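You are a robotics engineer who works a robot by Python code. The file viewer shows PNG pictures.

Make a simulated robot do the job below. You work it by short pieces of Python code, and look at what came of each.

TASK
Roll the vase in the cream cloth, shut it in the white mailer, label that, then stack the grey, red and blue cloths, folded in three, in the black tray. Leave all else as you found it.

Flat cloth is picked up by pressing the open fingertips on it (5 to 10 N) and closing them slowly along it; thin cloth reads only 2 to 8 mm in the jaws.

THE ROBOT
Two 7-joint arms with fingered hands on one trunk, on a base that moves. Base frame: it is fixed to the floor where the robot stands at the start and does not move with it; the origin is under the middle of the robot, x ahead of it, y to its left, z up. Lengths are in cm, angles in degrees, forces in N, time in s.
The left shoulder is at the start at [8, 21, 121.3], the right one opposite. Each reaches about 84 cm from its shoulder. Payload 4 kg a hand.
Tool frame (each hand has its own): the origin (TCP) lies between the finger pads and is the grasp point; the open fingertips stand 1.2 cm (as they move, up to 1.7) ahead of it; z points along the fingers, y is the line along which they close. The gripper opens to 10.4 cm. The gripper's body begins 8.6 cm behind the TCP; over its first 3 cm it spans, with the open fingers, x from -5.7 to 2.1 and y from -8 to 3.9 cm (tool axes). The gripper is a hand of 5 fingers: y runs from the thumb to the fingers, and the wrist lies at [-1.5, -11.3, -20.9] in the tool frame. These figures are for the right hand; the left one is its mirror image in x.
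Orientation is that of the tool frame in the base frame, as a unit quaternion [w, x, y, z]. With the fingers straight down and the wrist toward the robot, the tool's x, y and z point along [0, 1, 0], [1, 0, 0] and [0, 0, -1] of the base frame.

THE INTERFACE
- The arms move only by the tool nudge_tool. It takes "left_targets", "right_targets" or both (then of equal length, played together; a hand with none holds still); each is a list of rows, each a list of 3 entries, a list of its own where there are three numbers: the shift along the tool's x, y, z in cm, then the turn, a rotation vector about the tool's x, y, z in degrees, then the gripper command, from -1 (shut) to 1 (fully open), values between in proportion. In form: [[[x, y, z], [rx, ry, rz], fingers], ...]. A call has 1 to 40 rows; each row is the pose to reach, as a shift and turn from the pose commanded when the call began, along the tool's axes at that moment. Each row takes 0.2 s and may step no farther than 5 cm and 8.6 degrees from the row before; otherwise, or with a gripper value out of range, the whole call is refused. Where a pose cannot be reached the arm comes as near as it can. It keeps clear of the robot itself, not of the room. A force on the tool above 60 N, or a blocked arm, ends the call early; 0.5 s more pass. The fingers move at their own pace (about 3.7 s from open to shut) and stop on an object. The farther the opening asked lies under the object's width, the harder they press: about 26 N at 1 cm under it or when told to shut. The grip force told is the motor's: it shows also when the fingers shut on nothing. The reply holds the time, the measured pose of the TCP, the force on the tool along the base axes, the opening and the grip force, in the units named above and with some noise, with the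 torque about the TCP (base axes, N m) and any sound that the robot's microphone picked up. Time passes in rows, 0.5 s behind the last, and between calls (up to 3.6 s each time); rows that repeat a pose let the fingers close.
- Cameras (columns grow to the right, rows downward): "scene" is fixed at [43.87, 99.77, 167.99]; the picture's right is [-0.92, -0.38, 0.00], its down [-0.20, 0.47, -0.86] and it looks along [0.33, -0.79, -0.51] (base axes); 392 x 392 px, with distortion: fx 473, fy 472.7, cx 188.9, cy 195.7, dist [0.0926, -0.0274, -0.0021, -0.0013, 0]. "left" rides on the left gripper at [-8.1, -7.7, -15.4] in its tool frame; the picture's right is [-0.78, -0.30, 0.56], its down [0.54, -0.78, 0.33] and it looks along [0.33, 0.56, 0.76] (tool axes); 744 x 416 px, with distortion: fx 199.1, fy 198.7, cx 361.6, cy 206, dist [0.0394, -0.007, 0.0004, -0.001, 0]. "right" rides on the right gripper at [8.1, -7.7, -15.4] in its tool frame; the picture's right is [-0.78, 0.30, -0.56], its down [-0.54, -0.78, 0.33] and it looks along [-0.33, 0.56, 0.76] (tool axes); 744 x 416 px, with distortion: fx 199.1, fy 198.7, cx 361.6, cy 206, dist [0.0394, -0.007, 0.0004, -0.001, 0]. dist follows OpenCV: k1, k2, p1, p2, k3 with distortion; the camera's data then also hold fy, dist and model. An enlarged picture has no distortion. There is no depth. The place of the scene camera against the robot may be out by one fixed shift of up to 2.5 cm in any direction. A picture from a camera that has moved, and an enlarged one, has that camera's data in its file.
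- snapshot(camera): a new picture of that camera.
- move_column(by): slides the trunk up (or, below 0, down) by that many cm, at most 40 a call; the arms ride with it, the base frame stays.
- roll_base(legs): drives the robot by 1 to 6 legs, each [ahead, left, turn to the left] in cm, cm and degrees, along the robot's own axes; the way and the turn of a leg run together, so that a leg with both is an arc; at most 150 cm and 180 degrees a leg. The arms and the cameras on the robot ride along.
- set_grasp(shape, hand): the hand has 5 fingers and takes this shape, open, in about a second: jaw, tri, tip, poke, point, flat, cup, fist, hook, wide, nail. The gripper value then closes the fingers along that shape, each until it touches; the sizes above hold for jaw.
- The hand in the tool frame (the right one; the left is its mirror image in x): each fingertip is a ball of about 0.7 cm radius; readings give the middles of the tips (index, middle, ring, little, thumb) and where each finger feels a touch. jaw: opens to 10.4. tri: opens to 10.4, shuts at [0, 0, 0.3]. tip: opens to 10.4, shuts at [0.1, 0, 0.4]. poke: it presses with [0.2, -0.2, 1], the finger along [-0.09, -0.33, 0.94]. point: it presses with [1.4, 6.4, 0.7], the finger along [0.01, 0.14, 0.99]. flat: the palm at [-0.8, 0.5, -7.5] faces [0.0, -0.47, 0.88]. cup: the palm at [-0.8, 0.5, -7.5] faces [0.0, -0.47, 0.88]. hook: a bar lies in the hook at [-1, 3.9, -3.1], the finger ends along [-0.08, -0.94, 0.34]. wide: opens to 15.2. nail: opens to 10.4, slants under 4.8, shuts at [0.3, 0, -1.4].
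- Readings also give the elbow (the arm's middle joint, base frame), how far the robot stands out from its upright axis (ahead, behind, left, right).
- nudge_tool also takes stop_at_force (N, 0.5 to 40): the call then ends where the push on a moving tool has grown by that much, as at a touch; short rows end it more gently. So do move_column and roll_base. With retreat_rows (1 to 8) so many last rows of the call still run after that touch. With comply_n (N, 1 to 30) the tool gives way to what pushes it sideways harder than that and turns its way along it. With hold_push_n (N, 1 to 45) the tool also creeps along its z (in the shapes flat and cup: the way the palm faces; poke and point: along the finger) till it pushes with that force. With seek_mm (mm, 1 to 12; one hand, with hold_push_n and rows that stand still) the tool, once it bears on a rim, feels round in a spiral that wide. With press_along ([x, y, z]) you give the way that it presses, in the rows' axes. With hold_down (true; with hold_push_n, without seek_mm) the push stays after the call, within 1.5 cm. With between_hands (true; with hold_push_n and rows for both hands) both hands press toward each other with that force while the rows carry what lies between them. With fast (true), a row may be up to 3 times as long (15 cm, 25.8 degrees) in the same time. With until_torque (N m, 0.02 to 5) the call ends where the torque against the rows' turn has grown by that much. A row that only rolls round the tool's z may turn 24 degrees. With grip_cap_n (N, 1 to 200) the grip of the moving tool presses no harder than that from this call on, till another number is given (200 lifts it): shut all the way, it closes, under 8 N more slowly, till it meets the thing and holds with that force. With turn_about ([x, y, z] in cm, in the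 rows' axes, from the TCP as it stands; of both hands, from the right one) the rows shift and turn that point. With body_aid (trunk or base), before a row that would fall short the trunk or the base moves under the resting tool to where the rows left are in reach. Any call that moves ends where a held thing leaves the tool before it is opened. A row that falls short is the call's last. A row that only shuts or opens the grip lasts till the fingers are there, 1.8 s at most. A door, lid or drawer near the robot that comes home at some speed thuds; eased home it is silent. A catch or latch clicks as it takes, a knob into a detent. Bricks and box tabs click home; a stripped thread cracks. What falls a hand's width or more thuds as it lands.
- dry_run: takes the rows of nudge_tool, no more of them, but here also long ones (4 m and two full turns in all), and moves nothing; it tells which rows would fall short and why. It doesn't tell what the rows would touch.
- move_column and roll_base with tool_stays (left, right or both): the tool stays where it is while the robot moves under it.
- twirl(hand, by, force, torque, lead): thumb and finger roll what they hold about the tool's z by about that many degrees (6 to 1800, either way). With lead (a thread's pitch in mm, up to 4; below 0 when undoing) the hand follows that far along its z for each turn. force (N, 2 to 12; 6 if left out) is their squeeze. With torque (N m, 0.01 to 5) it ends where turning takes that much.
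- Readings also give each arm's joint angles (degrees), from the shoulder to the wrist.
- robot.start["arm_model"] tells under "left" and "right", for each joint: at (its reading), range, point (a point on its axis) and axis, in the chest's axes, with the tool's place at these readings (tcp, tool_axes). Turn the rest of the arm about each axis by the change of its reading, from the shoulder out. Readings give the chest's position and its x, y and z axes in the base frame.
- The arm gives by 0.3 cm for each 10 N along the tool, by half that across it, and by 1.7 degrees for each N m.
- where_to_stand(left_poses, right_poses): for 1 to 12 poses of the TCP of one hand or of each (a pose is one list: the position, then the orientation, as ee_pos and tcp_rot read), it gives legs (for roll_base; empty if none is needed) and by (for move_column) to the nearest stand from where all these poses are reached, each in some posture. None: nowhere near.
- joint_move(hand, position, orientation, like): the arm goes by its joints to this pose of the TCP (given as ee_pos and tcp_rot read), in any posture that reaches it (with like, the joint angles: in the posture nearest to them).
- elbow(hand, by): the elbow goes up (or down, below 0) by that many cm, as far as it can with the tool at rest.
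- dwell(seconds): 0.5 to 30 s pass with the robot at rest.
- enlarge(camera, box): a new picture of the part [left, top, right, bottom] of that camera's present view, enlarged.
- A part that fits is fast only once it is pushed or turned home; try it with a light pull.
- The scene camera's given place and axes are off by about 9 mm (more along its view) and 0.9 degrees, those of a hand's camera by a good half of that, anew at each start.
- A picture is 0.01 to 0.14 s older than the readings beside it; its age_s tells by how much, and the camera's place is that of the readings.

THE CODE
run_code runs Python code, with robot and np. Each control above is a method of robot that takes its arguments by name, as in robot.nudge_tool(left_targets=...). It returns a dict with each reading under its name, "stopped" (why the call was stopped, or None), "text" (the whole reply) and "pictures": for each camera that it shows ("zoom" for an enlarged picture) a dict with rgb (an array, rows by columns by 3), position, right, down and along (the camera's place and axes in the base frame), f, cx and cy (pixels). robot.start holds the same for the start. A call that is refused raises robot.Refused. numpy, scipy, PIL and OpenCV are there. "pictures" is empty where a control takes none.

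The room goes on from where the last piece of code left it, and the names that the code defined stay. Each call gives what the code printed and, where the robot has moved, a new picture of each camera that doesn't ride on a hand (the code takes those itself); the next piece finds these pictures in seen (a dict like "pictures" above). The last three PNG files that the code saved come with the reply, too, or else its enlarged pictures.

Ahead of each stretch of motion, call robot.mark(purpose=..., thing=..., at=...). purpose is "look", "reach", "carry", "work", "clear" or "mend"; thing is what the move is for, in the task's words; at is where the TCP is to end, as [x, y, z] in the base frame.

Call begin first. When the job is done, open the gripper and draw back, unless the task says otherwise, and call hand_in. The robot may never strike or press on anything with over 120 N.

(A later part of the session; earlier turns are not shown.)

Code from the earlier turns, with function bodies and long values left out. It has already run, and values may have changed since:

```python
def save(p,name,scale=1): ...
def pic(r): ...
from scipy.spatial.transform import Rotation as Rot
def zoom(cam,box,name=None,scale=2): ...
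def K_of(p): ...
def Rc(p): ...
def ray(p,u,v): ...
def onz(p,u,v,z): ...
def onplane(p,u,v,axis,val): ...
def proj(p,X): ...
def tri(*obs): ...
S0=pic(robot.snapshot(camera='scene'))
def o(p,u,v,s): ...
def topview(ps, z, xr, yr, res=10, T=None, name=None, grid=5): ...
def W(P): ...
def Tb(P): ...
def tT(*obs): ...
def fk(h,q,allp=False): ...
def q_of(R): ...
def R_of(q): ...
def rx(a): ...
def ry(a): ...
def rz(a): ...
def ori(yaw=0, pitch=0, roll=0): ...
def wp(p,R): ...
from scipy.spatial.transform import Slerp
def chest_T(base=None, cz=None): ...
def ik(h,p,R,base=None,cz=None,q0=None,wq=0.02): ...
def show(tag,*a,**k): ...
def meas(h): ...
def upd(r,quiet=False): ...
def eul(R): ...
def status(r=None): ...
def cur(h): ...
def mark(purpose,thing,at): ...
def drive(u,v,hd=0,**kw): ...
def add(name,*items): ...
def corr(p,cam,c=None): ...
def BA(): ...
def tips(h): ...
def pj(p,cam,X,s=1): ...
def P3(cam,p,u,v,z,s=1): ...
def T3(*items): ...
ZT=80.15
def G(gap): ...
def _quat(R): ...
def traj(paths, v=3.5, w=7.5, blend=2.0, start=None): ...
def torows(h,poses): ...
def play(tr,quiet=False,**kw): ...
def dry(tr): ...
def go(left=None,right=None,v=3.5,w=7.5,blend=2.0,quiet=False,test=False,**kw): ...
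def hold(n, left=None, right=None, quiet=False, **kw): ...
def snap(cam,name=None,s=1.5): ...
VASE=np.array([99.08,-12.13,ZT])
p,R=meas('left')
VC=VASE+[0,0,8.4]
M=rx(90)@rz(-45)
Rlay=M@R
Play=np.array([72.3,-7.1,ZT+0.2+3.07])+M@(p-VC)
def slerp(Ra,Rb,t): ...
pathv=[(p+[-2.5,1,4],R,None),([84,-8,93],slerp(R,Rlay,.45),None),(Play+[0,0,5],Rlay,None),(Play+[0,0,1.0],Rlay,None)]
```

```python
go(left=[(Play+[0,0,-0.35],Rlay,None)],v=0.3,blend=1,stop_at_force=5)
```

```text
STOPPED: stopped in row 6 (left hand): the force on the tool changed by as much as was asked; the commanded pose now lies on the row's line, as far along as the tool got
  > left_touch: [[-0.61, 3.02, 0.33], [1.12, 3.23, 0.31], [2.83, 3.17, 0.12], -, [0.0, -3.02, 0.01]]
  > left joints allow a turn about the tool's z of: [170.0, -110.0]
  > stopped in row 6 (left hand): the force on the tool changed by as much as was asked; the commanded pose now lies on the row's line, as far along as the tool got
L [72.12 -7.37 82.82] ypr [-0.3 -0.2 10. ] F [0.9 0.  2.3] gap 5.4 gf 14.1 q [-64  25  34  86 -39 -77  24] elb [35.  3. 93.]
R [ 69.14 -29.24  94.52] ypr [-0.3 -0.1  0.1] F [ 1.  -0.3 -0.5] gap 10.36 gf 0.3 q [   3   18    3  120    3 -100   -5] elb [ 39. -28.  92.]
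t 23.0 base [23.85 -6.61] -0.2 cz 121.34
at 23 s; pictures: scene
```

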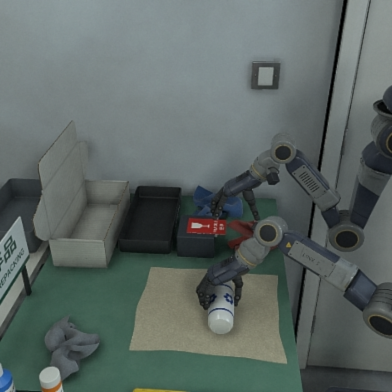

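```python
mark('clear','vase',[72,-7,92])
hold(2,left=[G(6.6),G(8.0)])
L5=snap('left','l.png')
Zv=zoom('scene',[170,250,280,360],'z1.png',2)
```

```text
> left joints allow a turn about the tool's z of: [170.0, -110.0]
L [72.18 -7.31 82.78] ypr [-0.3 -0.2 10. ] F [0.2 0.6 2.5] gap 8.09 gf 0.0 q [-64  25  35  86 -39 -77  24] elb [36.  3. 93.]
R [ 69.13 -29.24  94.54] ypr [-0.3 -0.1  0.1] F [ 1.  -0.3 -0.5] gap 10.36 gf 0.0 q [   3   18    3  120    3 -100   -5] elb [ 39. -28.  92.]
t 24.4 base [23.85 -6.61] -0.2 cz 121.34
at 25 s; pictures: scene, l.png, z1.png
```

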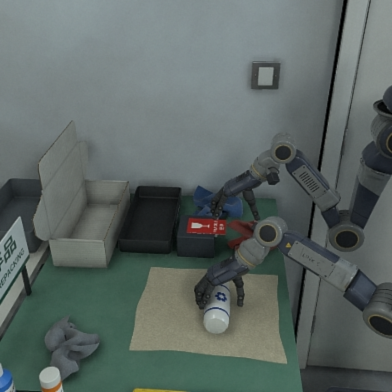

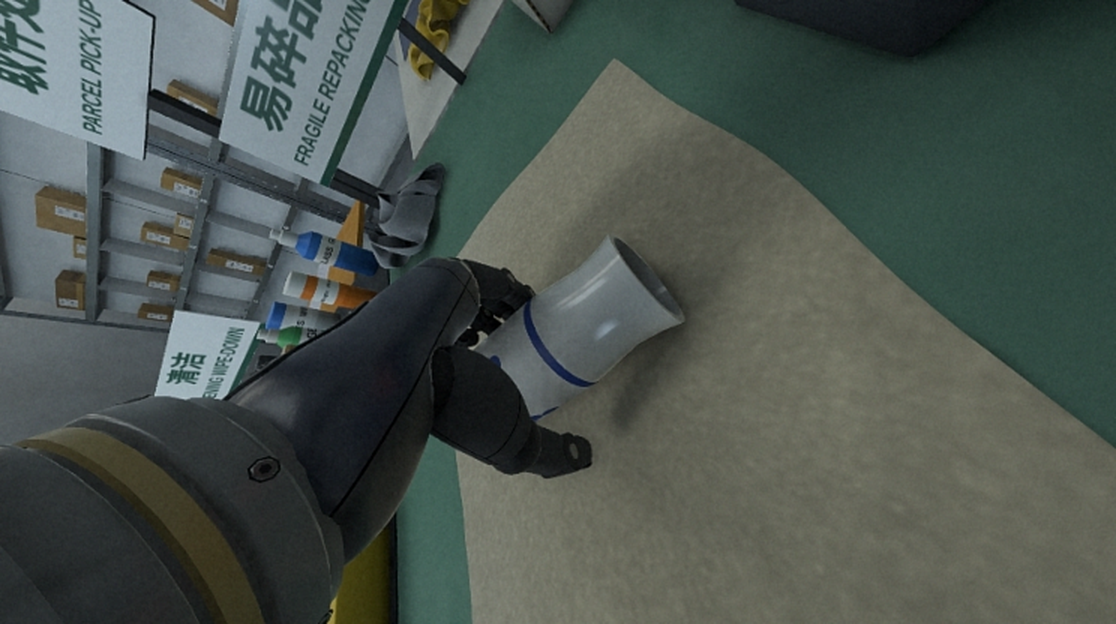

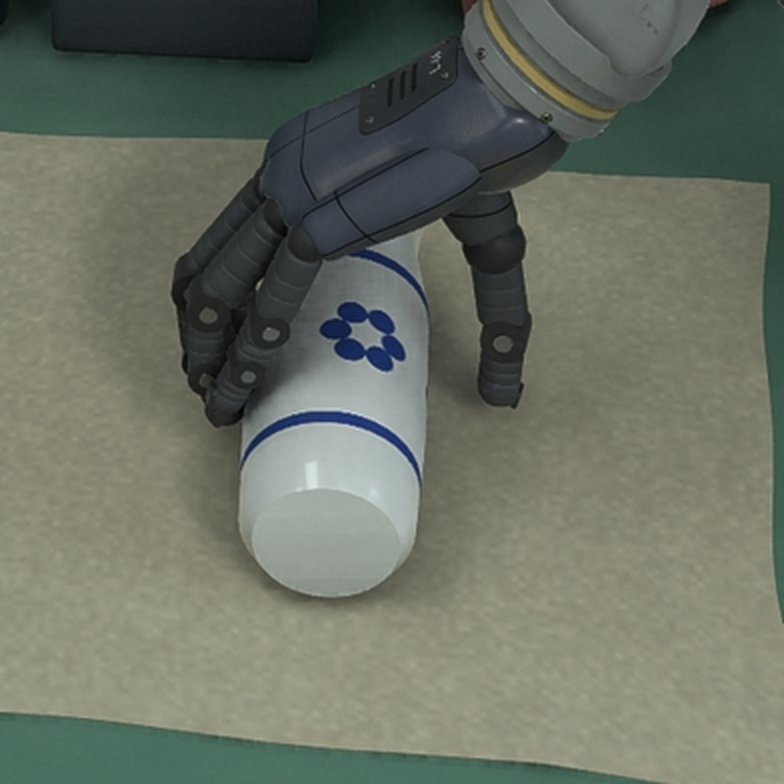

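```python
print(P3('scene',Zv,327,541,83.4,2), P3('left',L5,646,279,83.4,1.5)); print(tips('left'))
Zv2=zoom('scene',[170,250,280,360]); print(np.abs(Zv2['rgb'].astype(int)-Zv['rgb']).mean())
```

```text
[72.98  1.47 83.4 ] [ 72.72 -15.69  83.4 ]
[[76.84 -7.78 82.28]
 [76.85 -6.13 82.55]
 [76.93 -4.6  83.2 ]
 [76.8  -3.5  84.89]
 [67.42 -7.2  82.54]]
0.9841472303206997
at 25 s; pictures: 054_zoom.png
```

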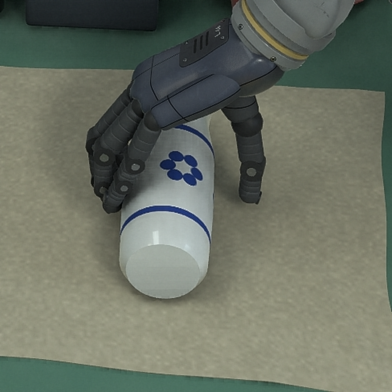

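```python
p,R=cur('left')
mark('reach','cream cloth',[60.4,5,82.5])
R0_=ori()
tr=traj({'left':[(p+[0.5,-0.8,7.5],R,G(8.3)),([64,5,89.5],R0_,G(5)),([60.4,5.0,83.0],R0_,G(4))],
         'right':[([67.5,-28.5,94],None,G(8)),([62,-21,90],R0_,G(5)),([60.3,-19.0,83.0],R0_,G(4))]},v=[2,3,2.2],blend=2)
dry(tr); play(tr)
print(tips('left'),tips('right'))
L6=snap('left','l.png'); R6=snap('right','r.png'); Zv=zoom('scene',[180,240,310,370],'z1.png',2)
```

```text
15 rows: every row is in reach
left fingertips at the last pose, as now bent (base frame): [[60.8, 23.8, 82.5], [60.3, 25.4, 82.5], [59.9, 27.0, 82.9], [59.3, 28.4, 84.3], [51.5, 21.5, 82.6]]
right fingertips at the last pose, as now bent (base frame): [[68.5, 2.3, 82.8], [69.1, 0.8, 82.7], [69.6, -0.9, 83.1], [69.8, -2.4, 85.0], [57.5, -1.8, 82.8]]
  > left joints allow a turn about the tool's z of: [80.0, -70.0]
  > right joints allow a turn about the tool's z of: [60.0, -100.0]
L [60.39  5.02 83.  ] ypr [ 0.1 -0.1  0.1] F [ 0.5 -0.5 -0.5] gap 4.03 gf 0.1 q [-67 -18  35 122 -11 -77  36] elb [27. 23. 93.]
R [ 60.26 -18.94  83.04] ypr [-0.3 -0.2  0. ] F [ 0.3 -0.9  1. ] gap 3.89 gf 0.1 q [-12 -14 -10 122 -16 -74  21] elb [ 23. -30.  93.]
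t 28.5 base [23.85 -6.61] -0.2 cz 121.31
[[63.12  4.45 82.61]
 [63.05  6.13 82.7 ]
 [63.06  7.76 83.06]
 [63.39  9.34 84.24]
 [57.61  5.03 82.76]] [[ 63.   -18.29  82.58]
 [ 62.98 -20.09  82.66]
 [ 63.05 -21.57  83.07]
 [ 63.27 -23.25  84.29]
 [ 57.45 -18.92  82.72]]
at 29 s; pictures: scene, l.png, r.png, z1.png
```

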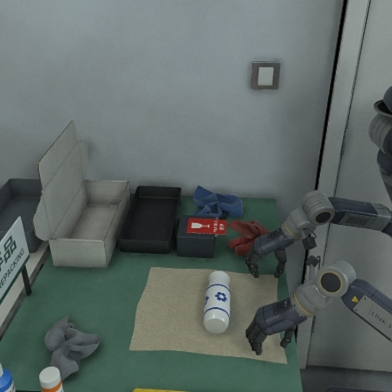

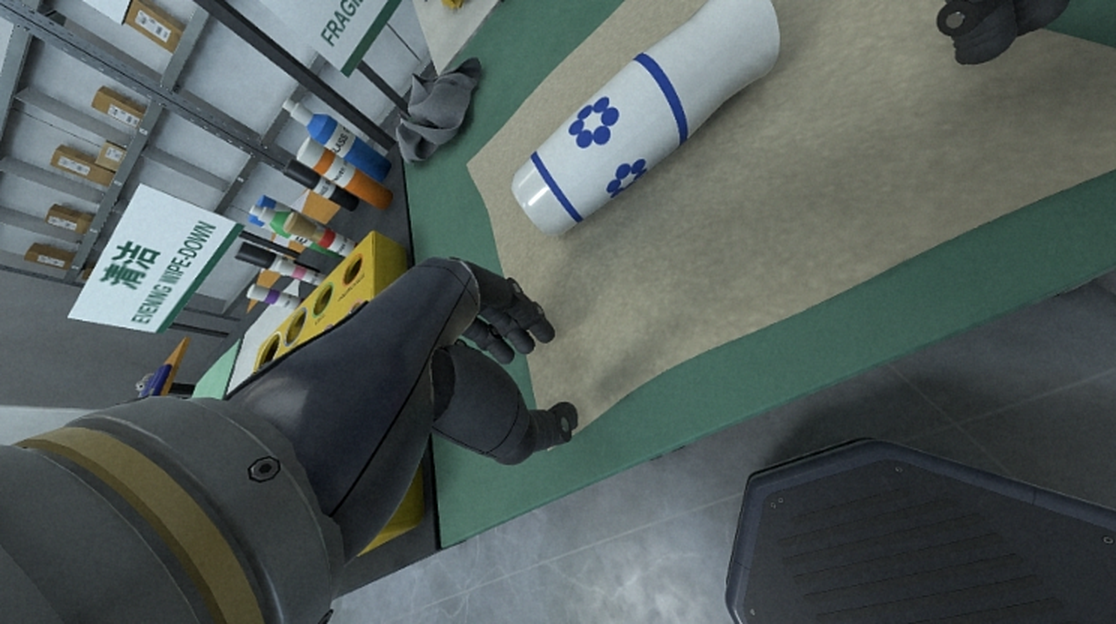

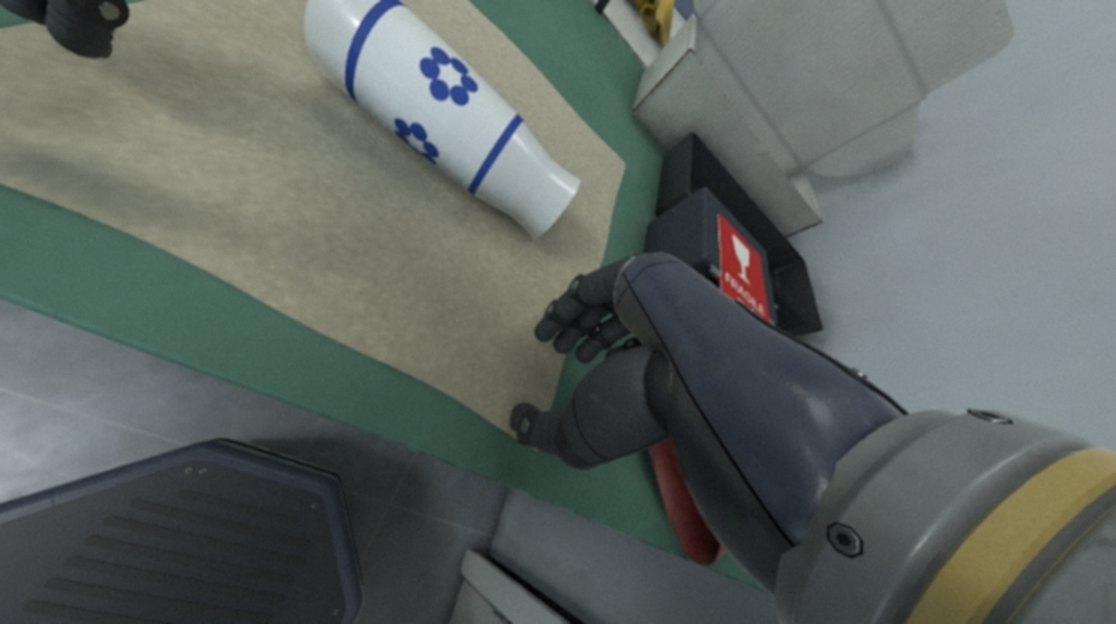

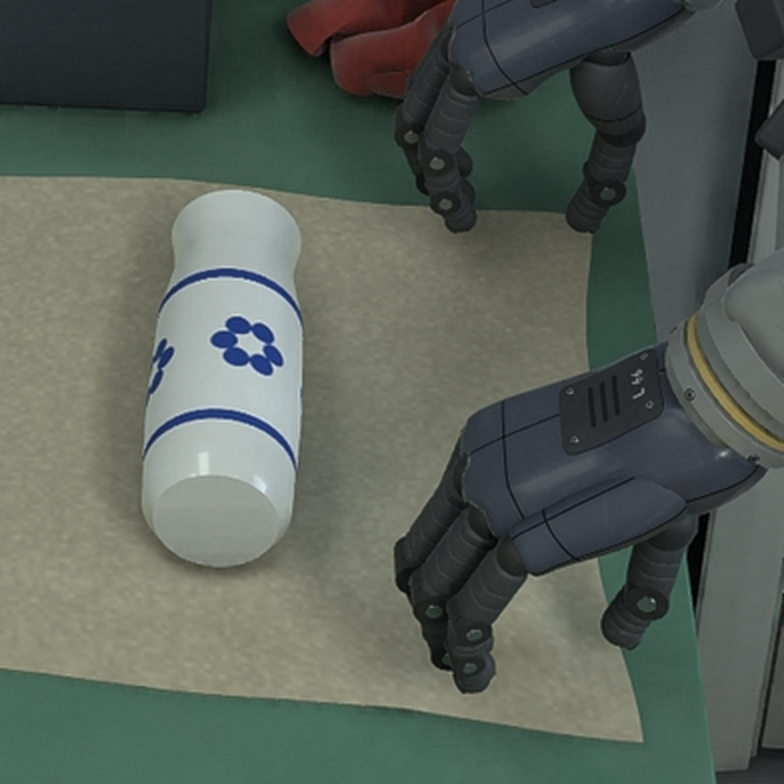

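```python
Rp=ori(pitch=1.5)
go(left=[([60.4,5.0,81.7],Rp,None)],right=[([60.4,-19.0,81.7],Rp,None)],v=1,blend=1,quiet=True)
hold(5,left=G(4),right=G(4),hold_push_n=6,grip_cap_n=200)
print(tips('left'),tips('right'))
```

```text
> left_touch: [-, -, -, -, [-0.37, -3.17, 1.17]]
  > right_touch: [-, -, -, -, [0.33, -3.23, 1.24]]
  > left joints allow a turn about the tool's z of: [80.0, -210.0]
  > right joints allow a turn about the tool's z of: [70.0, -110.0]
L [60.37  5.02 81.33] ypr [0.1 1.1 0.1] F [-0.2 -0.6  6. ] gap 4.09 gf 0.1 q [-67 -20  33 120 -13 -72  39] elb [26. 24. 94.]
R [ 60.35 -18.91  81.3 ] ypr [0.1 1.5 0.3] F [ 0.2 -1.   4.8] gap 4.03 gf 0.1 q [-12 -16 -10 120 -16 -67  22] elb [ 21. -30.  93.]
t 31.1 base [23.85 -6.61] -0.2 cz 121.31
[[63.11  4.44 80.99]
 [63.05  6.12 81.08]
 [63.05  7.75 81.44]
 [63.35  9.33 82.63]
 [57.6   5.02 81.04]] [[ 63.09 -18.25  80.93]
 [ 63.08 -20.05  81.  ]
 [ 63.15 -21.53  81.4 ]
 [ 63.34 -23.21  82.62]
 [ 57.55 -18.9   80.9 ]]
at 31 s; pictures: scene
```

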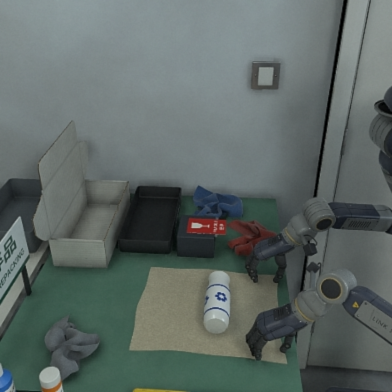

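```python
mark('work','cream cloth',[62,5,81.3])
def pinch_rows(h,Rp,gap0,shift,n=10,pre=3):
    p,R=cur(h); rows=[(p,Rp,G(gap0))]*pre
    for i in range(1,n+1):
        f=i/n; rows.append((p+np.array(shift)*f,Rp,G(gap0*(1-f))))
    rows+= [rows[-1]]*2
    return rows
Rp=ori(pitch=-1.0)
play({h:pinch_rows(h,Rp,4,[1.0,0,0]) for h in('left','right')},hold_push_n=7)
print(tips('left'),tips('right'))
L6=snap('left','l.png'); R6=snap('right','r.png'); Zv=zoom('scene',[200,250,310,360],'z1.png',2)
```

```text
> left joints allow a turn about the tool's z of: [70.0, -200.0]
  > right joints allow a turn about the tool's z of: [70.0, -110.0]
L [61.4   5.   81.26] ypr [ 0.2 -0.3 -0.4] F [2.  0.7 7.8] gap 0.17 gf 25.7 q [-66 -17  36 118 -10 -73  35] elb [27. 23. 93.]
R [ 61.34 -18.88  81.29] ypr [ 0.1 -1.  -0.3] F [-1.7 -0.5  8.2] gap 0.0 gf 25.6 q [-11 -12 -10 118 -14 -72  20] elb [ 24. -30.  92.]
t 34.6 base [23.85 -6.61] -0.2 cz 121.32
[[62.08  4.48 80.97]
 [61.82  6.14 81.08]
 [61.58  7.81 81.26]
 [61.94  9.23 82.46]
 [61.61  5.06 81.36]] [[ 61.68 -18.26  80.77]
 [ 61.58 -20.06  80.89]
 [ 61.42 -21.58  81.21]
 [ 61.45 -23.13  82.5 ]
 [ 60.98 -18.97  80.83]]
at 35 s; pictures: scene, l.png, r.png, z1.png
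```

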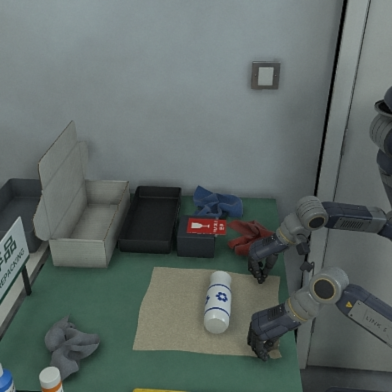

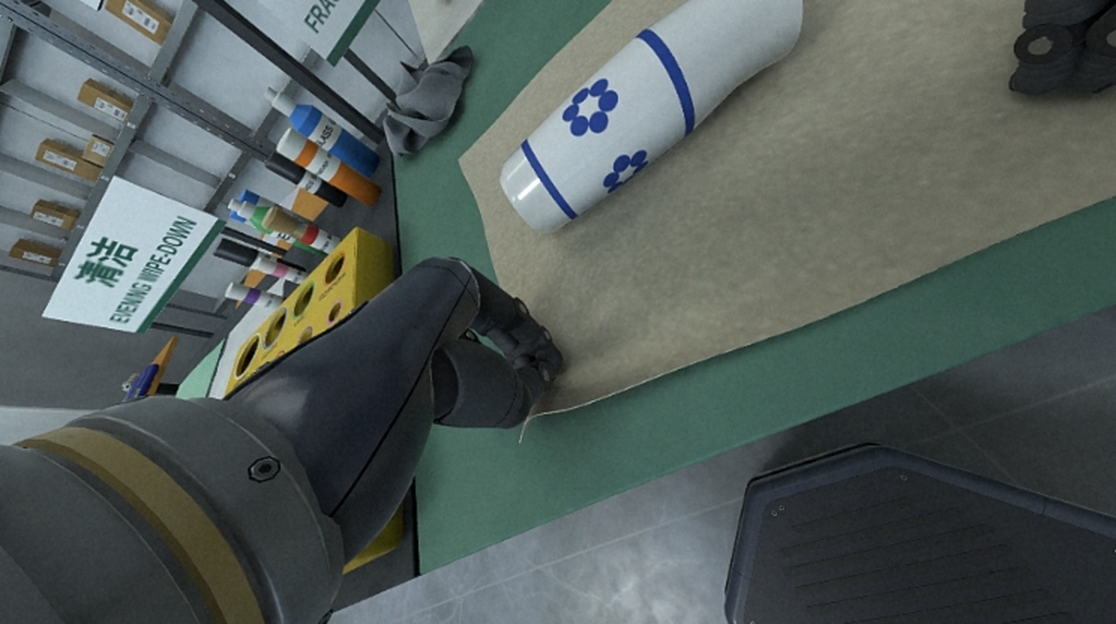

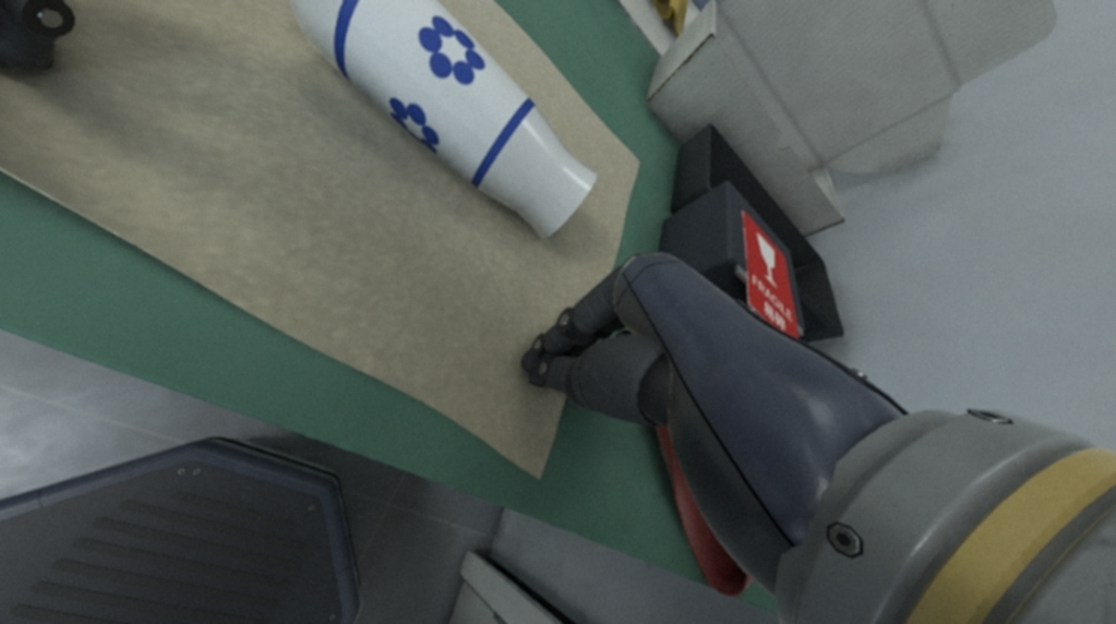

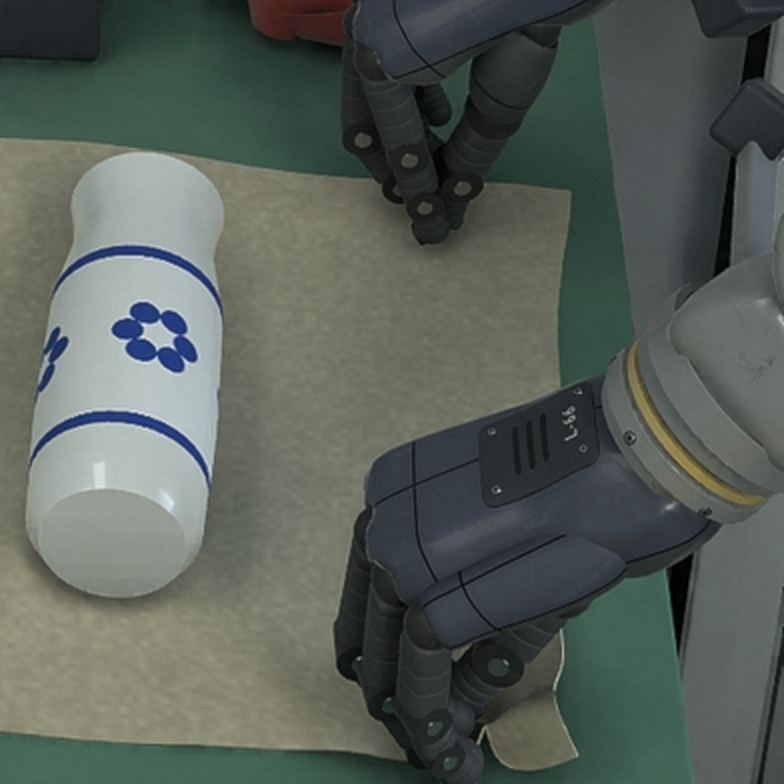

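```python
mark('mend','cream cloth',[61.8,-19,81.3])
p,R=cur('right'); Rp=ori(pitch=-0.5)
go(right=[(p+[0,0,1.0],Rp,-1),([61.6,-18.8,82.3],Rp,G(6))],v=1,blend=1,quiet=True)
hold(1,right=G(6),quiet=True)
go(right=[([61.6,-18.8,81.6],Rp,None)],v=1,blend=1,quiet=True)
r=play({'right':pinch_rows('right',Rp,6,[0.5,0,0],n=18,pre=5)},hold_push_n=9)
print(tips('right'))
R6=snap('right','r.png'); Zv=zoom('scene',[200,250,310,360],'z1.png',2)
```

```text
> right_touch: [[0.62, 0.89, 1.12], -, -, -, -]
  > right joints allow a turn about the tool's z of: [70.0, -110.0]
L [61.43  5.   81.26] ypr [ 0.2 -0.3 -0.4] F [2.2 0.9 7.6] gap 0.17 gf 25.8 q [-66 -17  36 118 -10 -73  35] elb [27. 23. 93.]
R [ 62.22 -18.98  81.14] ypr [-0.5  0.2 -0.1] F [ 2.8 -1.8  9.6] gap 0.56 gf 25.8 q [-11 -11  -9 116 -15 -70  21] elb [ 24. -30.  92.]
t 45.3 base [23.85 -6.61] -0.2 cz 121.31
[[ 62.99 -18.17  80.83]
 [ 62.97 -19.98  80.94]
 [ 62.76 -21.66  81.2 ]
 [ 62.86 -23.2   82.31]
 [ 62.05 -18.84  81.12]]
at 45 s; pictures: scene, r.png, z1.png
```

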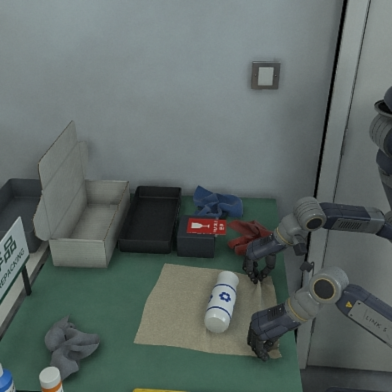

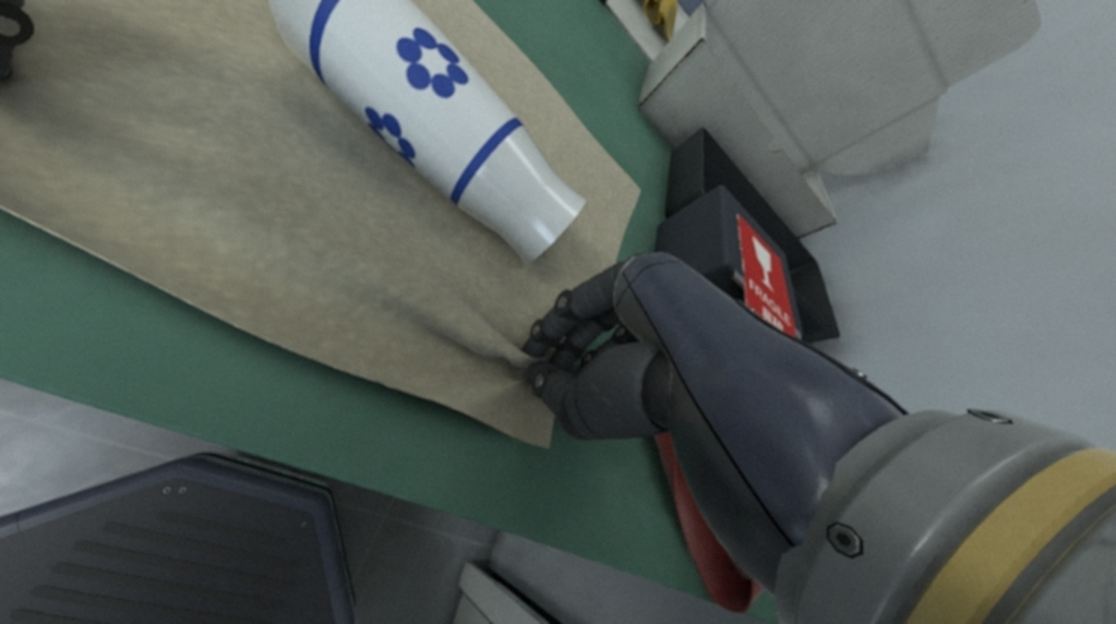

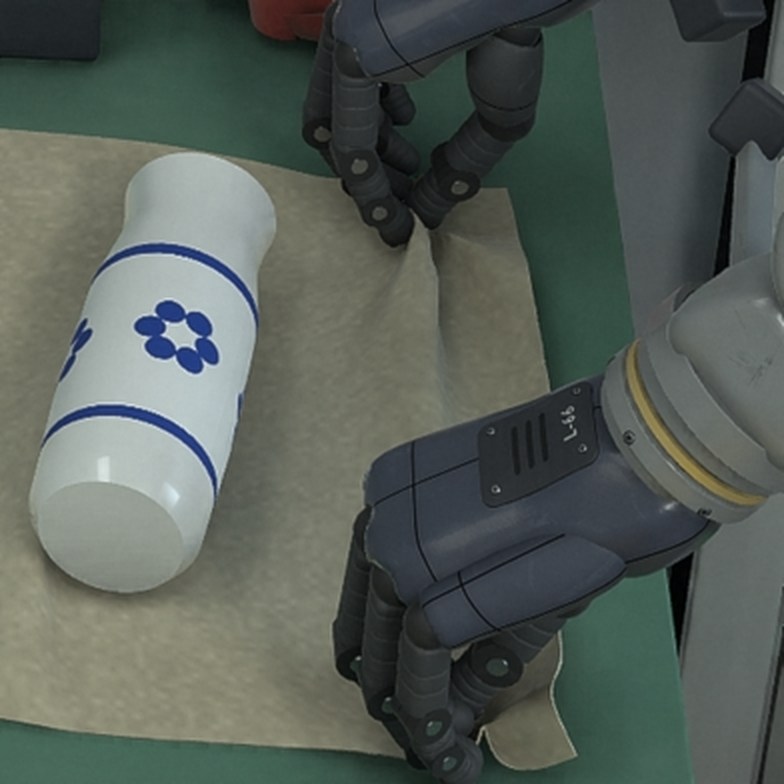

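```python
def top(name='top.png',z=None,ur=(50,100),vr=(-35,20),res=18,cam='scene',grid=5):
    z=ZT if z is None else z
    if cam=='scene':
        c=pj(S0,'scene',[[u,v,z] for u in ur for v in vr]); x0,y0=np.maximum(c.min(0),0); x1,y1=np.minimum(c.max(0),391)
        ps=[]; n=max(1,int(np.ceil(max(x1-x0,y1-y0)/95)))
        ps.append(corr(snap('scene'),'scene'))
        for i in range(n):
            for j in range(n):
                a=x0+(x1-x0)*i/n; b=y0+(y1-y0)*j/n
                ps.append(corr(zoom('scene',[int(max(a-2,0)),int(max(b-2,0)),int(min(a+(x1-x0)/n+3,392)),int(min(b+(y1-y0)/n+3,392))]),'scene'))
    else: ps=[corr(snap(cam),cam)]
    return topview(ps,z,ur,vr,res=res,T=W,name=name,grid=grid)
top()
print(P3('scene',Zv,110,536,83.3,2), P3('right',R6,558,230,83.3,1.5))
```

```text
[73.09  1.14 83.3 ] [ 70.5  -15.54  83.3 ]
at 45 s; pictures: top.png
```

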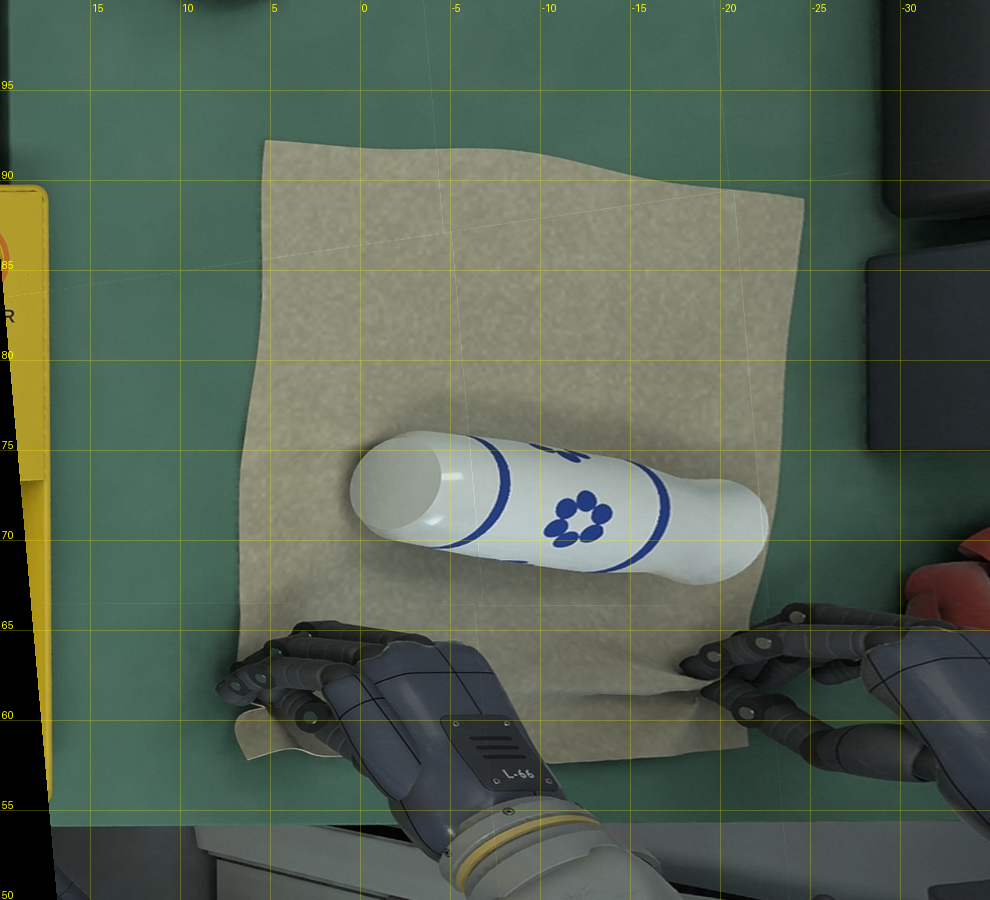

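```python
YA=-7; VCen=np.array([71.8,-7.2,83.25])
def F(a,b,z): 
    q=VCen+rz(YA)@np.array([a,b,0]); q[2]=z; return q
def invol(L,phi,d,r=3.2):
    ph=np.radians(phi); fr=max(L+d-r*ph,0.6)
    return d-r*np.sin(ph)-fr*np.cos(ph), 83.25-r*np.cos(ph)+fr*np.sin(ph)
pa={}
for h in('left','right'):
    p,R=cur(h); a,b,_=rz(-YA)@(p-VCen); print(h,a,b); L=-a-0.2; pa[h]=[]
    for phi,d in[(30,0),(60,.5),(90,1.1),(120,1.8),(150,2.6),(180,3.4),(210,4.1),(245,4.7)]:
        aa,zz=invol(L,phi,d); f=phi/245
        pa[h].append((F(aa,b+(0.3*f if h=='left' else 0),zz+0.7),ori(yaw=YA*f,pitch=-12*f),None)); print('  ',pa[h][-1][0])
mark('work','cream cloth',pa['left'][-1][0])
go(left=pa['left'],right=pa['right'],v=1.3,blend=2,test=True)
go(left=pa['left'],right=pa['right'],v=1.3,blend=2)
L6=snap('left','l.png'); R6=snap('right','r.png'); Zv=zoom('scene',[140,230,290,380],'z1.png',2)
```

```text
left -11.782929224175946 10.844953692022454
   [63.02  4.84 86.13]
   [66.54  4.45 89.91]
   [71.05  3.93 91.61]
   [75.49  3.42 91.34]
   [79.13  3.01 89.62]
   [81.42  2.77 87.15]
   [82.21  2.71 84.74]
   [81.79  2.8  82.95]
right -8.070377552778528 -12.858522004322248
   [ 63.32 -19.11  84.28]
   [ 65.49 -19.38  86.7 ]
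   [ 68.15 -19.71  87.89]
   [ 70.74 -20.03  88.12]
   [ 73.02 -20.31  87.77]
   [ 74.82 -20.53  87.15]
   [ 76.41 -20.72  86.42]
   [ 78.03 -20.92  84.76]
27 rows: every row is in reach
left fingertips at the last pose, as now bent (base frame): [[77.8, 26.8, 82.0], [77.4, 28.4, 82.1], [77.0, 30.0, 82.4], [77.1, 31.6, 83.5], [77.3, 27.5, 82.5]]
right fingertips at the last pose, as now bent (base frame): [[81.1, 4.7, 83.5], [81.5, 2.8, 83.6], [81.6, 1.1, 83.9], [82.3, -0.3, 85.0], [80.4, 3.7, 84.1]]
STOPPED: stopped in row 11 (right hand): the held thing left the tool; the commanded pose is now the measured one
  > left joints allow a turn about the tool's z of: [220.0, -190.0]
  > right joints allow a turn about the tool's z of: [190.0, -230.0]
  > stopped in row 11 (right hand): the held thing left the tool; the commanded pose is now the measured one
L [68.63  4.08 90.28] ypr [-2.3 -4.   0.3] F [-1.6 -1.3 -0.6] gap 0.14 gf 25.8 q [-54  20  44 114 -17 -94  -1] elb [36.  6. 93.]
R [ 66.71 -19.5   86.67] ypr [-1.6 -4.3  0. ] F [ 0.7 -0.7 -0.4] gap 0.0 gf 25.9 q [ -9   7  -8 114  -9 -90  16] elb [ 33. -28.  91.]
t 47.8 base [23.85 -6.61] -0.2 cz 121.31
at 48 s; pictures: scene, l.png, r.png, z1.png
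```

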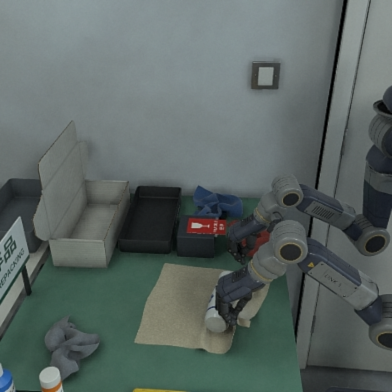

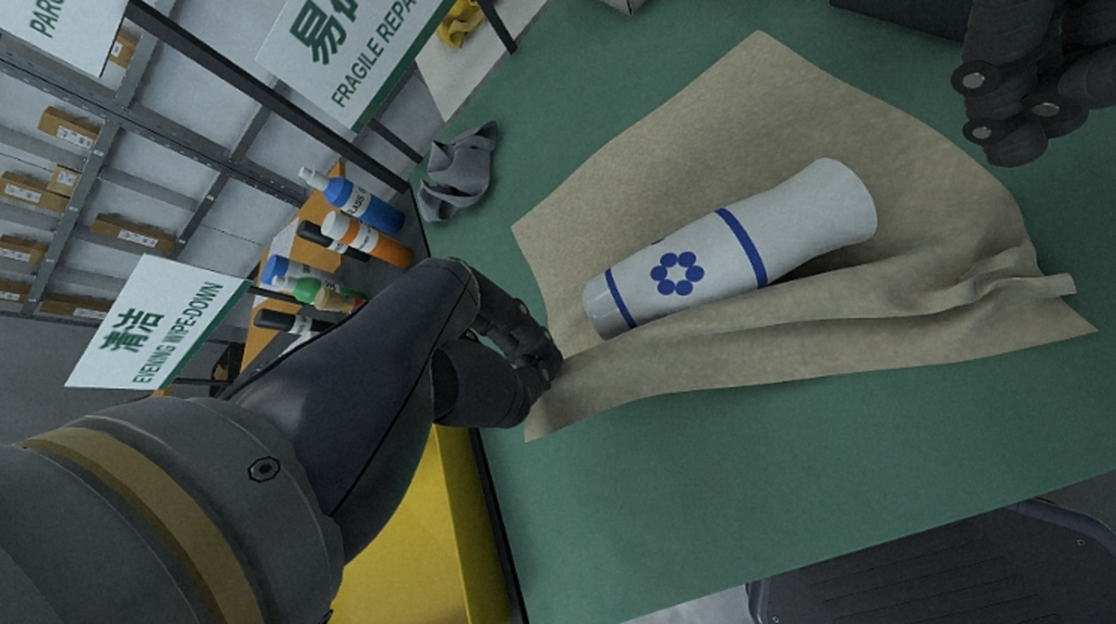

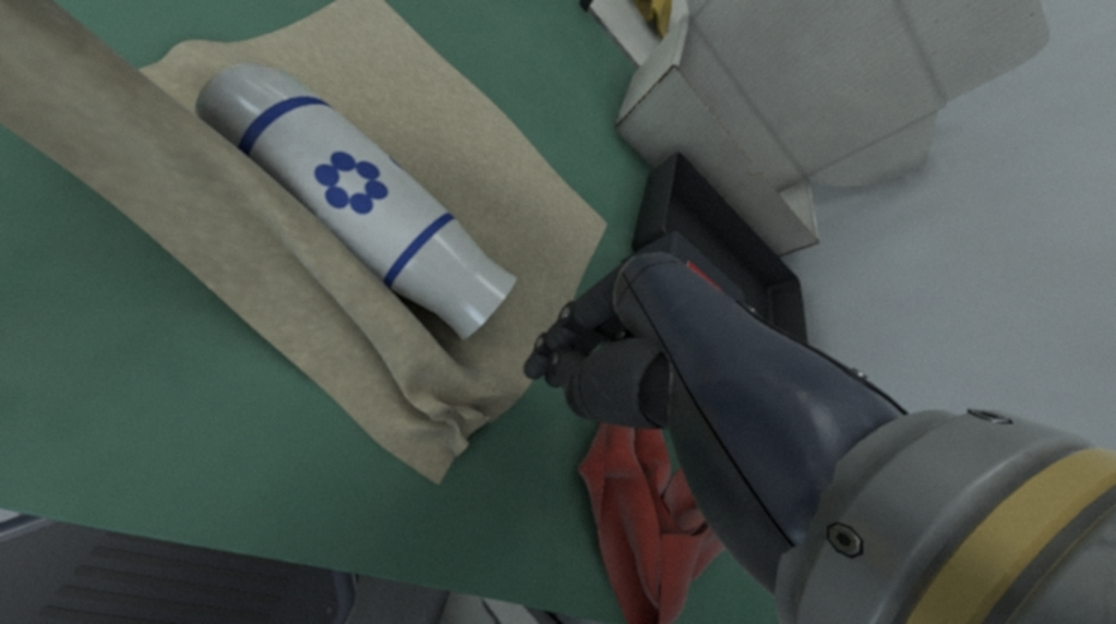

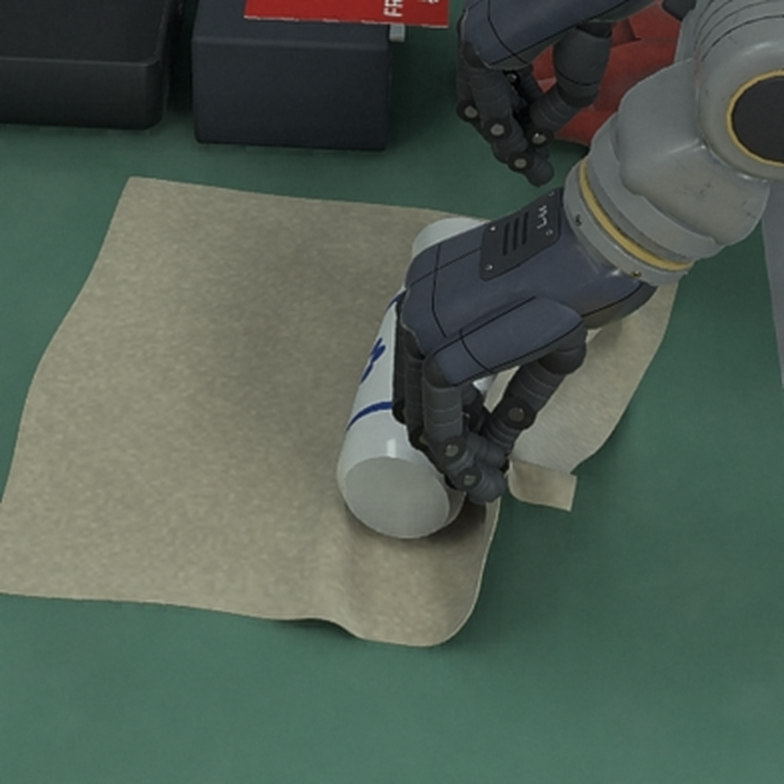

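```python
print('corner',T3(('left',L6,1099,331,1.5),('right',R6,438,484,1.5)))
print('ridge end',T3(('left',L6,1073,285,1.5),('right',R6,468,443,1.5)))
print('mouth',T3(('left',L6,850,197,1.5),('right',R6,492,307,1.5)), 'base',P3('scene',Zv,397,497,83.3,2))
def curveX(a,pts,b,poly):
    # for each point in view a find match on polyline in view b; a,b=(cam,pic,scale)
    poly=np.array(poly,float); D=np.concatenate([np.linspace(poly[i],poly[i+1],25) for i in range(len(poly)-1)])
    out=[]
    for uv in pts:
        best=None
        for d in D:
            X,e=T3((a[0],a[1],uv[0],uv[1],a[2]),(b[0],b[1],d[0],d[1],b[2]))
            if 78<X[2]<135 and (best is None or e[0]<best[1]): best=(X,e[0])
        out.append(best); print(uv,best)
    return out
ZA=zoom('left',[480,120,744,280],'z1.png',1.5); ZB=zoom('right',[100,130,420,340],'z2.png',1.5)
top()
```

```text
corner (array([ 59.25, -17.83,  81.71]), [0.09, 0.09])
ridge end (array([ 61.51, -17.93,  83.32]), [0.14, 0.14])
mouth (array([ 69.47, -15.32,  84.86]), [0.09, 0.09]) base [72.99  1.03 83.3 ]
at 48 s; pictures: z1.png, z2.png, top.png
```

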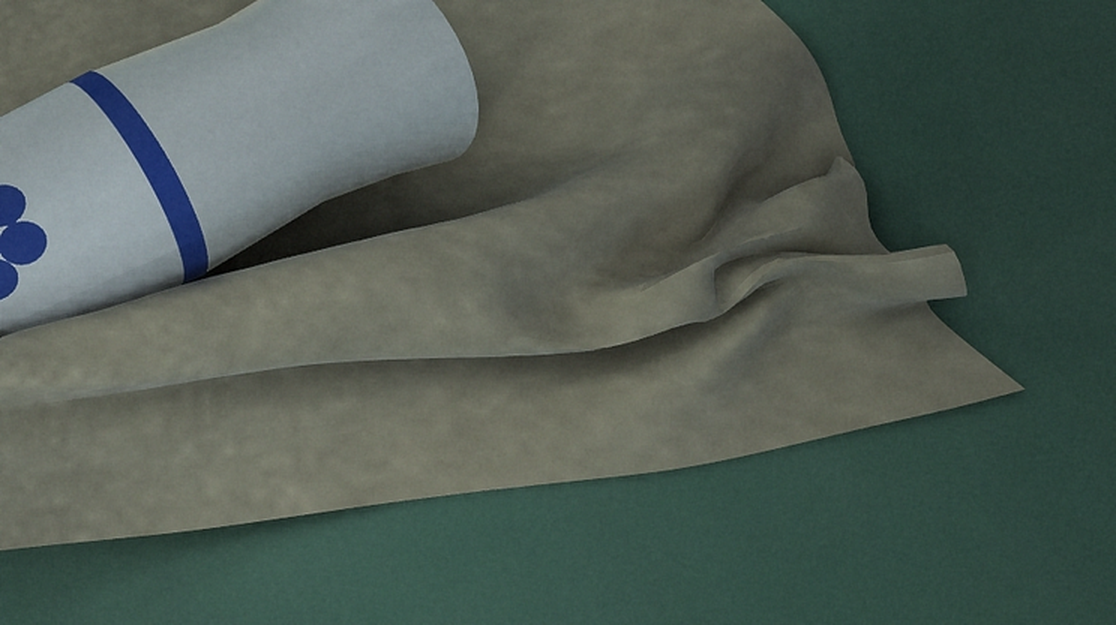

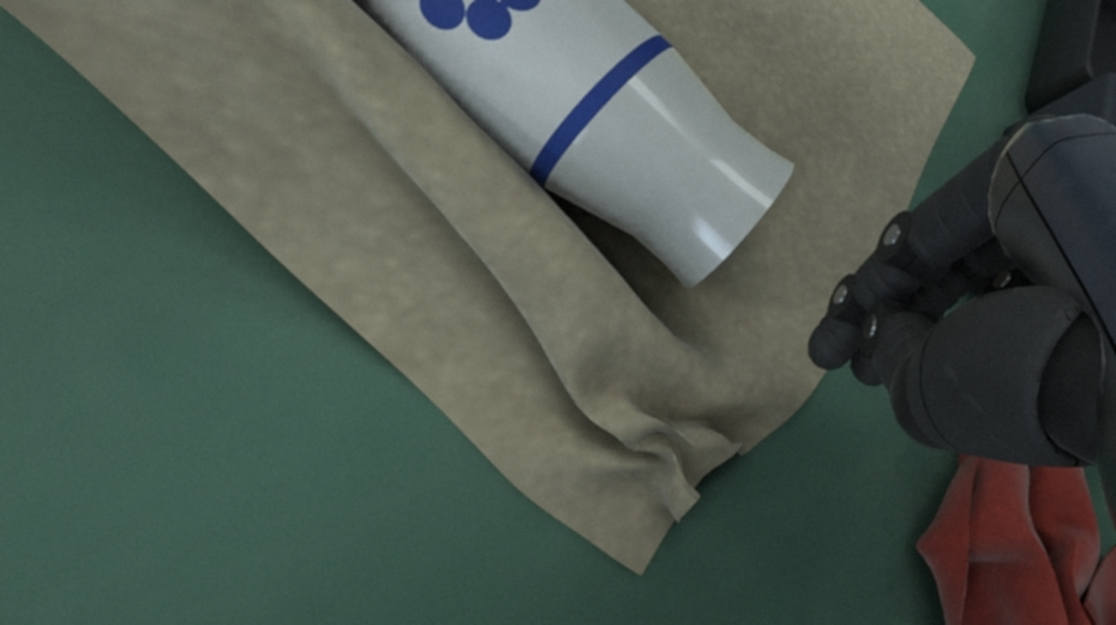

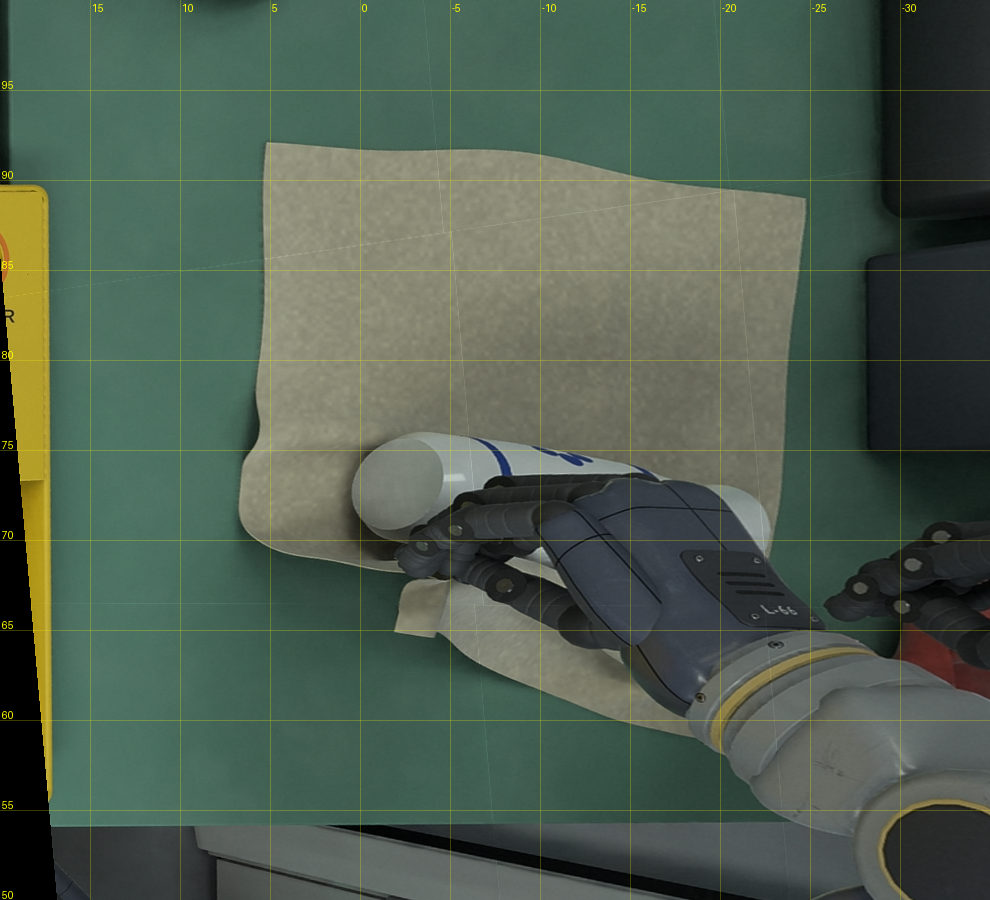

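```python
_=curveX(('left',ZA,1.5),[(1024,389),(860,427),(700,464),(550,482),(400,501),(200,528)],('right',ZB,1.5),[(641,574),(580,530),(520,490),(460,430),(400,370),(300,280),(200,182),(100,92),(0,12)])
_=curveX(('left',ZA,1.5),[(780,255),(715,317),(600,349),(450,356),(300,367)],('right',ZB,1.5),[(700,495),(665,450),(630,447),(580,405),(545,350),(500,285),(440,215),(390,160),(340,95)])
```

```text
(1024, 389) (array([ 60.01, -14.41,  87.83]), 0.0)
(860, 427) (array([ 60.37, -12.73,  88.32]), 0.0)
(700, 464) (array([ 60.5 , -12.47,  85.09]), 0.0)
(550, 482) (array([ 61.15, -10.81,  84.93]), 0.0)
(400, 501) (array([61.89, -8.78, 85.14]), 0.0)
(200, 528) (array([62.99, -5.63, 85.81]), 0.0)
(780, 255) (array([ 62.45, -10.81,  94.01]), 0.0)
(715, 317) (array([ 62.31, -12.63,  88.69]), 0.0)
(600, 349) (array([ 62.72, -13.05,  84.76]), 0.0)
(450, 356) (array([ 63.73, -11.15,  85.38]), 0.0)
(300, 367) (array([64.52, -8.59, 87.75]), 0.0)
at 48 s; pictures: none, as the robot has not moved
```

```python
for a,b in [((1024,389),(641,574)),((700,464),(520,490)),((967,295),(678,521)),((945,244),(699,496)),((838,157),(741,447)),((715,317),(632,447))]:
    print(a,T3(('left',ZA,*a,1.5),('right',ZB,*b,1.5)))
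```

```text
(1024, 389) (array([ 59.25, -17.9 ,  81.59]), [0.1, 0.1])
(700, 464) (array([ 60.23, -13.49,  82.52]), [0.09, 0.09])
(967, 295) (array([ 60.92, -17.86,  82.98]), [0.12, 0.12])
(945, 244) (array([ 61.73, -17.92,  83.66]), [0.14, 0.14])
(838, 157) (array([ 63.74, -19.28,  81.98]), [0.23, 0.23])
(715, 317) (array([ 62.31, -15.86,  82.02]), [0.1, 0.1])
at 48 s; pictures: none, as the robot has not moved
```

```python
def from_thumb(th,R,gap): return np.array(th,float)+R[:,1]*(gap/2+0.75)-R[:,2]*0.3
Rs=ori(pitch=22,yaw=-5)
mark('mend','cream cloth',from_thumb([62.3,-15.6,81.15],Rs,0))
go(right=[(from_thumb([58,-17,86],Rs,4),ori(pitch=14),G(4.5)),(from_thumb([57.2,-15.3,83],Rs,5),Rs,G(5)),(from_thumb([57.3,-15.3,81.2],Rs,5),Rs,G(5))],v=[2,1.5,1],w=5,blend=1.5)
print(tips('right'))
R6=snap('right','r.png'); L6=snap('left','l.png')
```

```text
> right joints allow a turn about the tool's z of: [70.0, -110.0]
L [68.6   4.09 90.31] ypr [-2.3 -3.9  0.4] F [-0.9 -0.8 -1.1] gap 0.14 gf 26.1 q [-54  20  44 113 -17 -93  -1] elb [36.  6. 93.]
R [ 60.15 -15.55  82.7 ] ypr [-5.1 22.1 -0. ] F [0.4 0.6 0.7] gap 4.87 gf 0.0 q [-16 -26 -23 116 -57 -51  59] elb [ 17. -33.  95.]
t 50.4 base [23.85 -6.61] -0.2 cz 121.31
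[[ 63.29 -15.2   83.54]
 [ 63.14 -16.92  83.46]
 [ 62.81 -18.62  83.8 ]
 [ 62.38 -20.08  85.18]
 [ 57.19 -15.23  81.19]]
at 50 s; pictures: scene, r.png, l.png
```

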